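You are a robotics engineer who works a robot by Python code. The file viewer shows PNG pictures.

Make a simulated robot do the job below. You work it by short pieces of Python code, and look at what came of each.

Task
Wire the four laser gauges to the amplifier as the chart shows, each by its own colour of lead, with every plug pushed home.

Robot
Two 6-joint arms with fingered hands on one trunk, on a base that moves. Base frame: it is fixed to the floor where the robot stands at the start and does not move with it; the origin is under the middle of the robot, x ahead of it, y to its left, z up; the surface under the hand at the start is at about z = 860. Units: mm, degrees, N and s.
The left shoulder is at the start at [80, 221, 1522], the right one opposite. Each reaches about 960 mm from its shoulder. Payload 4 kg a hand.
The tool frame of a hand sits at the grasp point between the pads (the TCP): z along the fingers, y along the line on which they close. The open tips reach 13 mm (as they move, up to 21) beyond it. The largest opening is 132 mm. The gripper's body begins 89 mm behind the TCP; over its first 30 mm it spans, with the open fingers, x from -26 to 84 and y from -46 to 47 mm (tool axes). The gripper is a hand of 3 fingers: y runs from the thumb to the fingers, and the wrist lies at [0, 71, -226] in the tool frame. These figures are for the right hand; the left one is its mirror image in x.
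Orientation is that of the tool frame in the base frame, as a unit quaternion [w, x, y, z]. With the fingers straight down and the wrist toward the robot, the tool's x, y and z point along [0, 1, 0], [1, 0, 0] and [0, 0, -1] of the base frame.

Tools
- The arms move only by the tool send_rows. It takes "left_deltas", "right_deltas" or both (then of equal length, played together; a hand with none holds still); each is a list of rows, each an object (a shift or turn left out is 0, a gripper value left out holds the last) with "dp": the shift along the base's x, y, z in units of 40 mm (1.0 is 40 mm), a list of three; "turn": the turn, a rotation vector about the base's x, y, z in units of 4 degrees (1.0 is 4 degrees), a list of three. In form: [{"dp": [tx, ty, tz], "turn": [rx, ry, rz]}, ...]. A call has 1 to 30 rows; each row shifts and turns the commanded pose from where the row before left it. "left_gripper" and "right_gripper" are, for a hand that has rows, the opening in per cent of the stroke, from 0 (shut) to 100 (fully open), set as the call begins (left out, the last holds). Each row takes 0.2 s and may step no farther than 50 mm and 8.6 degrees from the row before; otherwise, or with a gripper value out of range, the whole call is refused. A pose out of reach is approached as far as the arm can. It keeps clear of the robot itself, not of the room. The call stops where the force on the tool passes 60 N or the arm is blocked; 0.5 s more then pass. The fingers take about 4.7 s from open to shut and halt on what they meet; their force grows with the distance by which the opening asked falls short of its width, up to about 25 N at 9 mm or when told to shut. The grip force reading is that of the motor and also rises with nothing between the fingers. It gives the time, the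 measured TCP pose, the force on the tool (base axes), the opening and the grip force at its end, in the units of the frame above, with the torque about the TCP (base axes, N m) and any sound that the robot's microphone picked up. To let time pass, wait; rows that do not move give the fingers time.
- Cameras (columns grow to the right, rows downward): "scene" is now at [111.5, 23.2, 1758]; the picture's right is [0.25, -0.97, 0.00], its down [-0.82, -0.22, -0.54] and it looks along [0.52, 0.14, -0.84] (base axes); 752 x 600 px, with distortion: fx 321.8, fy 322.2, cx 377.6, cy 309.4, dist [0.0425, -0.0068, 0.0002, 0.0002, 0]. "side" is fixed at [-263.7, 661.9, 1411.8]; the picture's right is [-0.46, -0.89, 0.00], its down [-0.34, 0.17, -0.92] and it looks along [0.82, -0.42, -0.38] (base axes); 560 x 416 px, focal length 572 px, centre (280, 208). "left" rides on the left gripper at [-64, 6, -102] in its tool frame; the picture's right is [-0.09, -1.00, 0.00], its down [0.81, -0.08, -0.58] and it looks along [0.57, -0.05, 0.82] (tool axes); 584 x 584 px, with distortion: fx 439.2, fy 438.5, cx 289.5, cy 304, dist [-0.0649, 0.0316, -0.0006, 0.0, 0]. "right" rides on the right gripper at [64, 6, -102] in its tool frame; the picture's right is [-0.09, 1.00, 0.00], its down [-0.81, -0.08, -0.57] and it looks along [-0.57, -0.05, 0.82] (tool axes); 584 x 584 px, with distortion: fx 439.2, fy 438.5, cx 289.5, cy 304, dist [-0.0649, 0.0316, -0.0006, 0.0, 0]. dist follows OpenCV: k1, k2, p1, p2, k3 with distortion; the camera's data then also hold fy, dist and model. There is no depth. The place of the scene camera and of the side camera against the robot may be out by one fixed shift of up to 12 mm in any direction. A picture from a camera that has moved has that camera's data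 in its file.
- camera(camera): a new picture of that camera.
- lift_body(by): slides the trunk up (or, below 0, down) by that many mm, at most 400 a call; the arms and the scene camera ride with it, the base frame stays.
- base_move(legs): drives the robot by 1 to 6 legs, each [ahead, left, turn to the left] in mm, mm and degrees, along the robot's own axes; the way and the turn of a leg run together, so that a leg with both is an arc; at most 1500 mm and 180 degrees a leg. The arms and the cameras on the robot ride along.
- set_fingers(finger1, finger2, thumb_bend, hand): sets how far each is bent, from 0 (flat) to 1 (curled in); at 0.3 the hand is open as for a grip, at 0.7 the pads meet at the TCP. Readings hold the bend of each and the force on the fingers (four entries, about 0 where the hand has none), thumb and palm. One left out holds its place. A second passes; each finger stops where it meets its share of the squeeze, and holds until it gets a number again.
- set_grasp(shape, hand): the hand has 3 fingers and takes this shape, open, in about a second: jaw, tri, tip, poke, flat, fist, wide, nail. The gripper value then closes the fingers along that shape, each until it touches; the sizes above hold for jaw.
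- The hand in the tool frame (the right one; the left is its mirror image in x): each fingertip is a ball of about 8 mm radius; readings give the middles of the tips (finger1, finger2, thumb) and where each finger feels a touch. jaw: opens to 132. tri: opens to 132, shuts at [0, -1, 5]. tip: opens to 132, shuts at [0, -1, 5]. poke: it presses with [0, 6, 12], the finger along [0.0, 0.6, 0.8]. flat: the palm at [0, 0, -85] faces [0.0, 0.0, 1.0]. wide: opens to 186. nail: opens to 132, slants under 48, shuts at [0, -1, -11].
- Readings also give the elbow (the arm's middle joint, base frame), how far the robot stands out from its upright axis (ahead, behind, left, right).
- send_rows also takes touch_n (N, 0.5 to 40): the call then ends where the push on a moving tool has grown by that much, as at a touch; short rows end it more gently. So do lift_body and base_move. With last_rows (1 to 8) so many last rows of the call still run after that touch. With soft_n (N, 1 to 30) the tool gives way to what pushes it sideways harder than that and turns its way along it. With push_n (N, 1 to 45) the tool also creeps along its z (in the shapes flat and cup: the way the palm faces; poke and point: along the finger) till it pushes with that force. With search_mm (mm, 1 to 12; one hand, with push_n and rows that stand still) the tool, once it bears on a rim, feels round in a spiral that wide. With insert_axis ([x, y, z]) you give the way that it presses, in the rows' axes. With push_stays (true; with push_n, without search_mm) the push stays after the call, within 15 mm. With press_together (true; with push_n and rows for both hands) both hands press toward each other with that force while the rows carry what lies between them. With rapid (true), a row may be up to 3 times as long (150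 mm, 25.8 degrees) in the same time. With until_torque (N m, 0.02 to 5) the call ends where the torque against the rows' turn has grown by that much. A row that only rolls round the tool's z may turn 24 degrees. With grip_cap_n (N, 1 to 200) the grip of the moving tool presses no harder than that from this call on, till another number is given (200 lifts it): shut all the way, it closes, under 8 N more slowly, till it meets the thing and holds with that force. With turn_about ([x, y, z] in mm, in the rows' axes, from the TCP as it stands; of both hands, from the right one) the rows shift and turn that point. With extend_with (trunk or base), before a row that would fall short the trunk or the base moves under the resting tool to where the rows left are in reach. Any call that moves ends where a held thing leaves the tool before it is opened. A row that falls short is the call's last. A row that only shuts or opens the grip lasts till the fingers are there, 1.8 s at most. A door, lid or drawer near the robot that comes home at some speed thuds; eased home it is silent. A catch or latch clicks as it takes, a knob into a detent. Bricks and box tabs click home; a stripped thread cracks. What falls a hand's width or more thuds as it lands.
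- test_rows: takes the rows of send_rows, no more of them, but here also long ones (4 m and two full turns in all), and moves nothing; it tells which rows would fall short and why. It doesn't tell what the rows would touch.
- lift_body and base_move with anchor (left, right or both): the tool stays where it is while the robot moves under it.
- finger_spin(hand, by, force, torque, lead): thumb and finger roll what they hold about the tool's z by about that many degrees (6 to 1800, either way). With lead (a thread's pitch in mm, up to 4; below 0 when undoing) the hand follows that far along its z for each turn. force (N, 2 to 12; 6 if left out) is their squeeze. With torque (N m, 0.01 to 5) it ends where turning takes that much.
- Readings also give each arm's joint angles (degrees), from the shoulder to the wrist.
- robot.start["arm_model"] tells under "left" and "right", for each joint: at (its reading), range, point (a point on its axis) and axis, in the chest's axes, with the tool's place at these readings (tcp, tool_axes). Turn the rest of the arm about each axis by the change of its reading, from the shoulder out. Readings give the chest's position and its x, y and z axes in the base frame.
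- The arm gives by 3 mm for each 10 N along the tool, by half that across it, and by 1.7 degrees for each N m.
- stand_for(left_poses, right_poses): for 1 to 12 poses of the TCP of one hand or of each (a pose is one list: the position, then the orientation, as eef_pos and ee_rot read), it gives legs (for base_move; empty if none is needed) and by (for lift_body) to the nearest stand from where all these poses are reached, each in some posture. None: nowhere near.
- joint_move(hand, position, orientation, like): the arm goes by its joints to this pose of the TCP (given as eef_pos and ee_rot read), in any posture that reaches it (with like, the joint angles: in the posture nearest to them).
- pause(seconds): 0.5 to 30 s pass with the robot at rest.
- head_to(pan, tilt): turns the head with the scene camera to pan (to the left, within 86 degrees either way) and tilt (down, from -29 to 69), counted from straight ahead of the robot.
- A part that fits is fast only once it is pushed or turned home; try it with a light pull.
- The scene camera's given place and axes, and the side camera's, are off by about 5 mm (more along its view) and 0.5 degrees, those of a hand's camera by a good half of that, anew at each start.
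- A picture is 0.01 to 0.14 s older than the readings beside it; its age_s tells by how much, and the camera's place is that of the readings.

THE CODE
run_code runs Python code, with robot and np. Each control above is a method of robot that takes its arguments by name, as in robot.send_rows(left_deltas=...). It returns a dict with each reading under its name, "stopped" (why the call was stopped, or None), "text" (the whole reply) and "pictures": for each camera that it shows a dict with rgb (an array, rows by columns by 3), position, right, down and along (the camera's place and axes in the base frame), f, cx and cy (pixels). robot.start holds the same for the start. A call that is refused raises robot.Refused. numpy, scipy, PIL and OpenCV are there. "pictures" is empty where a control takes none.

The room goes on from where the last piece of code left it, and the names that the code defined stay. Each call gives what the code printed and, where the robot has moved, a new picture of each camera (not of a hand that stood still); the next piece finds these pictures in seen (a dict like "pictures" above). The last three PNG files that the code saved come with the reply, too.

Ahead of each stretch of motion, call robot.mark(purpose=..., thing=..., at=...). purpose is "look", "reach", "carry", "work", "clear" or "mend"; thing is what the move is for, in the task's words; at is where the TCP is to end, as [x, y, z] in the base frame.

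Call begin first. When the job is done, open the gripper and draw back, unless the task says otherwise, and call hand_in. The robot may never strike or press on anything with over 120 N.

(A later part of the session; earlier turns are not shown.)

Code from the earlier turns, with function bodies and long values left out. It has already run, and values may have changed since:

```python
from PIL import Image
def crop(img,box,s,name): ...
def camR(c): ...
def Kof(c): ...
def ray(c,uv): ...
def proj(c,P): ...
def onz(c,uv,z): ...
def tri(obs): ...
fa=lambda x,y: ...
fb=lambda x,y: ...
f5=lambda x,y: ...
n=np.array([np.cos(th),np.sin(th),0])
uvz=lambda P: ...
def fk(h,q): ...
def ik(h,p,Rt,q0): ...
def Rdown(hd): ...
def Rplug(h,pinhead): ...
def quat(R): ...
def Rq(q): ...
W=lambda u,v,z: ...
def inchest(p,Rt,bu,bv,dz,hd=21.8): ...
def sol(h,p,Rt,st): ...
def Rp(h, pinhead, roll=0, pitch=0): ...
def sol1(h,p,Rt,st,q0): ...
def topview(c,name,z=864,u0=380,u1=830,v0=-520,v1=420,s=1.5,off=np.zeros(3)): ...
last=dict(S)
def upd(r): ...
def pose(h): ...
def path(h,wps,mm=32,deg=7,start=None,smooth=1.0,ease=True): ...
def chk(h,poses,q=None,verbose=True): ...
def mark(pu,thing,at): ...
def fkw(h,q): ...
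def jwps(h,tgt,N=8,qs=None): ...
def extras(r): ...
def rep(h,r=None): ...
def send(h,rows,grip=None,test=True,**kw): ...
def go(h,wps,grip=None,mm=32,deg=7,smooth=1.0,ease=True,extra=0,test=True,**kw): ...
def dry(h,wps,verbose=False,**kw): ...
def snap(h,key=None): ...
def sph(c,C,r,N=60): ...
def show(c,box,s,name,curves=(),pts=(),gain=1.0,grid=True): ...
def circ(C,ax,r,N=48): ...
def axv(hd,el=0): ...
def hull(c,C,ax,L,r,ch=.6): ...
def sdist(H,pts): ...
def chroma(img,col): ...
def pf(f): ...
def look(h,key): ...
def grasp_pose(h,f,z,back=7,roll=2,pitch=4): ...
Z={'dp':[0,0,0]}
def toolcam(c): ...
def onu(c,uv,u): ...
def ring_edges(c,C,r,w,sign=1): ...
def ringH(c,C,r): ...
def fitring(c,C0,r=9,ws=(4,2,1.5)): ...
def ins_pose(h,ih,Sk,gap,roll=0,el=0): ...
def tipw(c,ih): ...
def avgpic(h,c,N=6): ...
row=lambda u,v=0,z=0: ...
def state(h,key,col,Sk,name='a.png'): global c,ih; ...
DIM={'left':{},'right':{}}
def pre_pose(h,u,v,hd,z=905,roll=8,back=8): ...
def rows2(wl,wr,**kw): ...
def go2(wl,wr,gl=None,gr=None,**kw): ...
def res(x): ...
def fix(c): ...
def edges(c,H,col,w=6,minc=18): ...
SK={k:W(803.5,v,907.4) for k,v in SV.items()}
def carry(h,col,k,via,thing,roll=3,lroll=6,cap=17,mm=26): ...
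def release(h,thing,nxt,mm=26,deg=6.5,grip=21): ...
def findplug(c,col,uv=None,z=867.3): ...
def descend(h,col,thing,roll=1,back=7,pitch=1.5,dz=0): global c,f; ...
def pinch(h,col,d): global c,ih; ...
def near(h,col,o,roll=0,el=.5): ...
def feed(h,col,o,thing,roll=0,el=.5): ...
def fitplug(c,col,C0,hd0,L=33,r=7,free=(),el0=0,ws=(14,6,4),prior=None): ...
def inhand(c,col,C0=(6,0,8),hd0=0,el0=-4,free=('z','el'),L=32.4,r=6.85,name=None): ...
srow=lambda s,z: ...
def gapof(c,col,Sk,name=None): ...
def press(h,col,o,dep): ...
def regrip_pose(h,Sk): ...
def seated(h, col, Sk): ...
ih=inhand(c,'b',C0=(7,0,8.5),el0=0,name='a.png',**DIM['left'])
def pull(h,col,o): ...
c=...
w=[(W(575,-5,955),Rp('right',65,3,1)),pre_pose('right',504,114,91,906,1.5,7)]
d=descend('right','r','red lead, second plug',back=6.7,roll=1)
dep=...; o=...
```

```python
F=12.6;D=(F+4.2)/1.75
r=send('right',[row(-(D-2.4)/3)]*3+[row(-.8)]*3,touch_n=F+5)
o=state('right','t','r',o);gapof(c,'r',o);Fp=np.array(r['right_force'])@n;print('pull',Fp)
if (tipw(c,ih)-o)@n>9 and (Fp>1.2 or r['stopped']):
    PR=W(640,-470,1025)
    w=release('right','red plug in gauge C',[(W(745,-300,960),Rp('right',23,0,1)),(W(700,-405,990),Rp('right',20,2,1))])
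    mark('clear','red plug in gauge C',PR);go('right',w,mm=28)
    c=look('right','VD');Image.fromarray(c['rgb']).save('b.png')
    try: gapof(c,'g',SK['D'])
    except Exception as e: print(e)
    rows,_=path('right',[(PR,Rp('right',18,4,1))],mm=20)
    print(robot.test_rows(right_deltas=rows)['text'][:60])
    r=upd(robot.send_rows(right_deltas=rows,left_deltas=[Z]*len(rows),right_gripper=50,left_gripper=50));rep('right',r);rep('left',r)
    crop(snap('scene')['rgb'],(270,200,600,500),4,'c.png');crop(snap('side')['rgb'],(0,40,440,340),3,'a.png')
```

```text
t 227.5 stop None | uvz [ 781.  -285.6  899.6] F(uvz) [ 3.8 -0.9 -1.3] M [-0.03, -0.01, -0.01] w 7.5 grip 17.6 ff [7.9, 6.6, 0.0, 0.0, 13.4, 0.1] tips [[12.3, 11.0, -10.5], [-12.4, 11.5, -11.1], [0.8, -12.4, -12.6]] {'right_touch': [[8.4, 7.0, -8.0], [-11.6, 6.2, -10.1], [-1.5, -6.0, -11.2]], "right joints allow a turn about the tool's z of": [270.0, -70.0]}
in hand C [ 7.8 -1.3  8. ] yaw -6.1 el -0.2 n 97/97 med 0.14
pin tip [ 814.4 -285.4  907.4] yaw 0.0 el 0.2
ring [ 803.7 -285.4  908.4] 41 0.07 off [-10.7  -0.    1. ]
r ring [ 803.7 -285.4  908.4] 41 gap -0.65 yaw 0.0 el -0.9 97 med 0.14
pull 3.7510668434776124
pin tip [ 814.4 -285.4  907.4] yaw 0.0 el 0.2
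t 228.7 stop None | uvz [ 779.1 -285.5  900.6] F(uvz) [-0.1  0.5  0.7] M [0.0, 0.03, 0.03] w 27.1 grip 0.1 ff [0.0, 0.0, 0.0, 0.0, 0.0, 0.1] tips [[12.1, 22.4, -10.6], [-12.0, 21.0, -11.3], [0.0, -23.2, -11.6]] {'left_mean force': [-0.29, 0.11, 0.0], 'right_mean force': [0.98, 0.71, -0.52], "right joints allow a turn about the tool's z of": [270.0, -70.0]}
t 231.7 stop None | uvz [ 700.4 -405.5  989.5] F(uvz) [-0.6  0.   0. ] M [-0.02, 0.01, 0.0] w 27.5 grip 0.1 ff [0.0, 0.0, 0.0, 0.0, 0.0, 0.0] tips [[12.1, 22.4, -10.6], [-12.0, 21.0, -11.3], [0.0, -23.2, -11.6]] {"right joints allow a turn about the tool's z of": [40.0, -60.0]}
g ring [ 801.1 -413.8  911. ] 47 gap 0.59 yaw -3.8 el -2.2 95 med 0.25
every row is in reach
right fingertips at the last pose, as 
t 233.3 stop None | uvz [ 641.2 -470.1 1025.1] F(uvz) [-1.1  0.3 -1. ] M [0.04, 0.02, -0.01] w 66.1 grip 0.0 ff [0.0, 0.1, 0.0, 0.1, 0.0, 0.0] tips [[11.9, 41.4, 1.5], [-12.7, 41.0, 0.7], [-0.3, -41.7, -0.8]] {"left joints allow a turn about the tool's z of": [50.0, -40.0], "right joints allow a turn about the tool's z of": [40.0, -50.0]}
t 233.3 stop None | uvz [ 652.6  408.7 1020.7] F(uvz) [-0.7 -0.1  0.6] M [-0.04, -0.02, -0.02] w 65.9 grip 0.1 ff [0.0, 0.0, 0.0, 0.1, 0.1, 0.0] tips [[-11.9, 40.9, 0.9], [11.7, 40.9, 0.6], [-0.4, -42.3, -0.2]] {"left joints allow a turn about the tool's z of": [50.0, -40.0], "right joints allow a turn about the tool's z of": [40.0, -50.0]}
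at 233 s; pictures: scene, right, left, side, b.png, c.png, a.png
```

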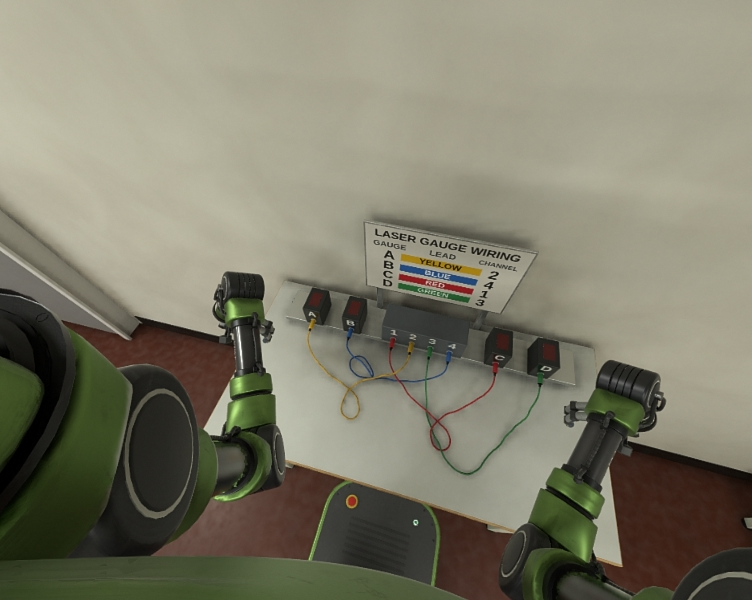

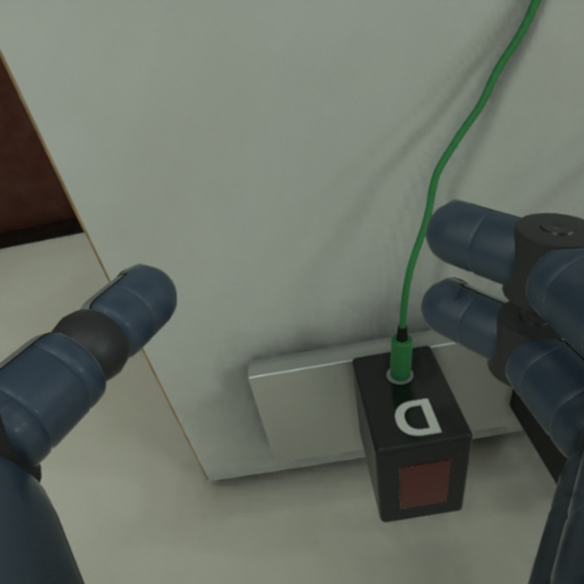

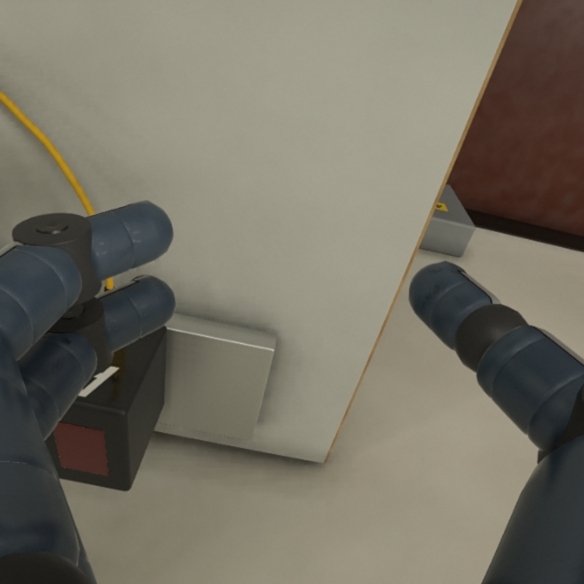

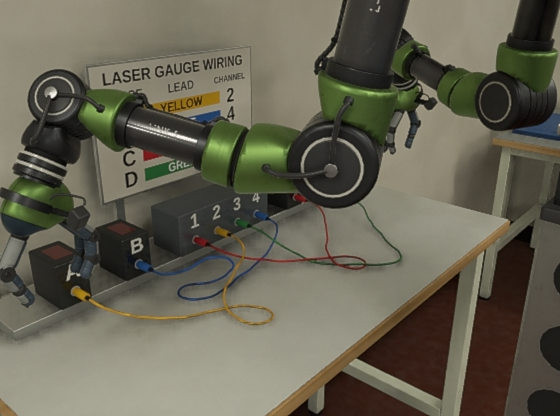

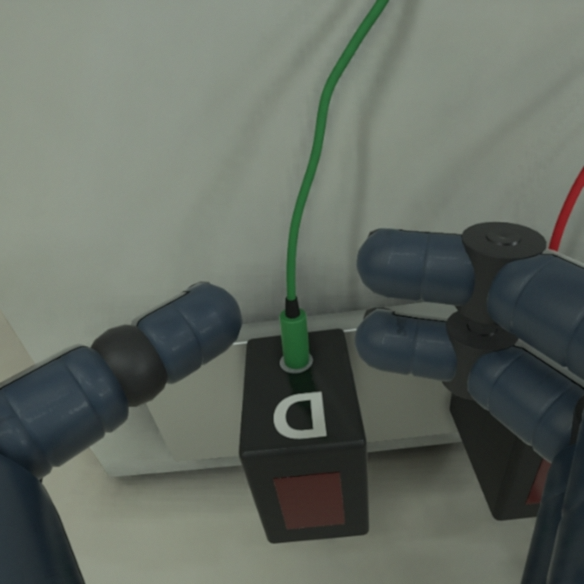

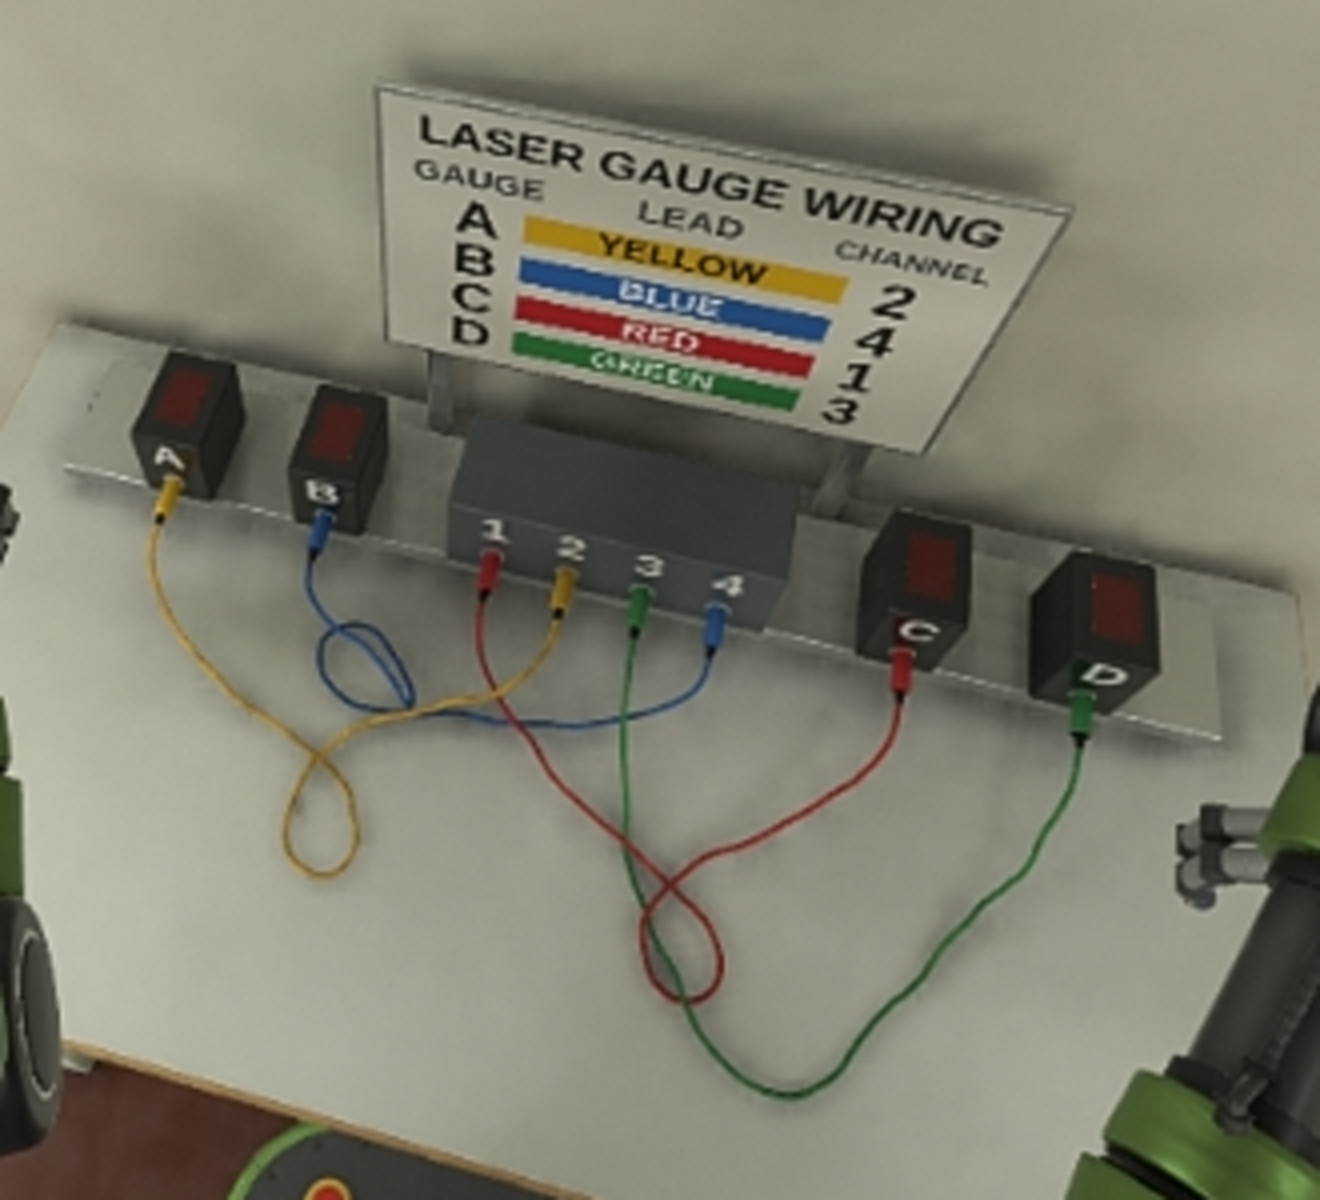

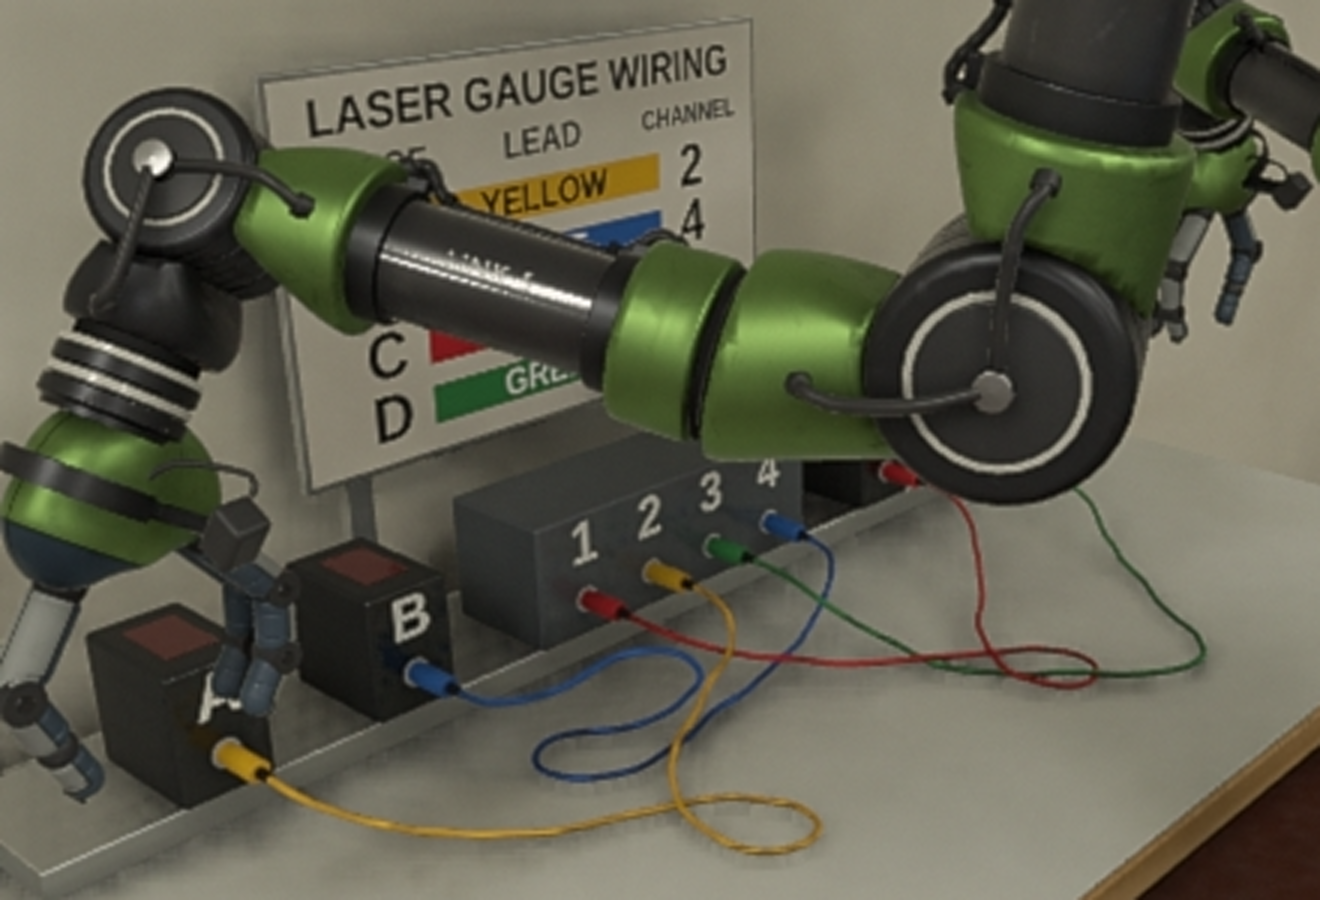

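Request:
hand_in()

```text
Handed in.
```

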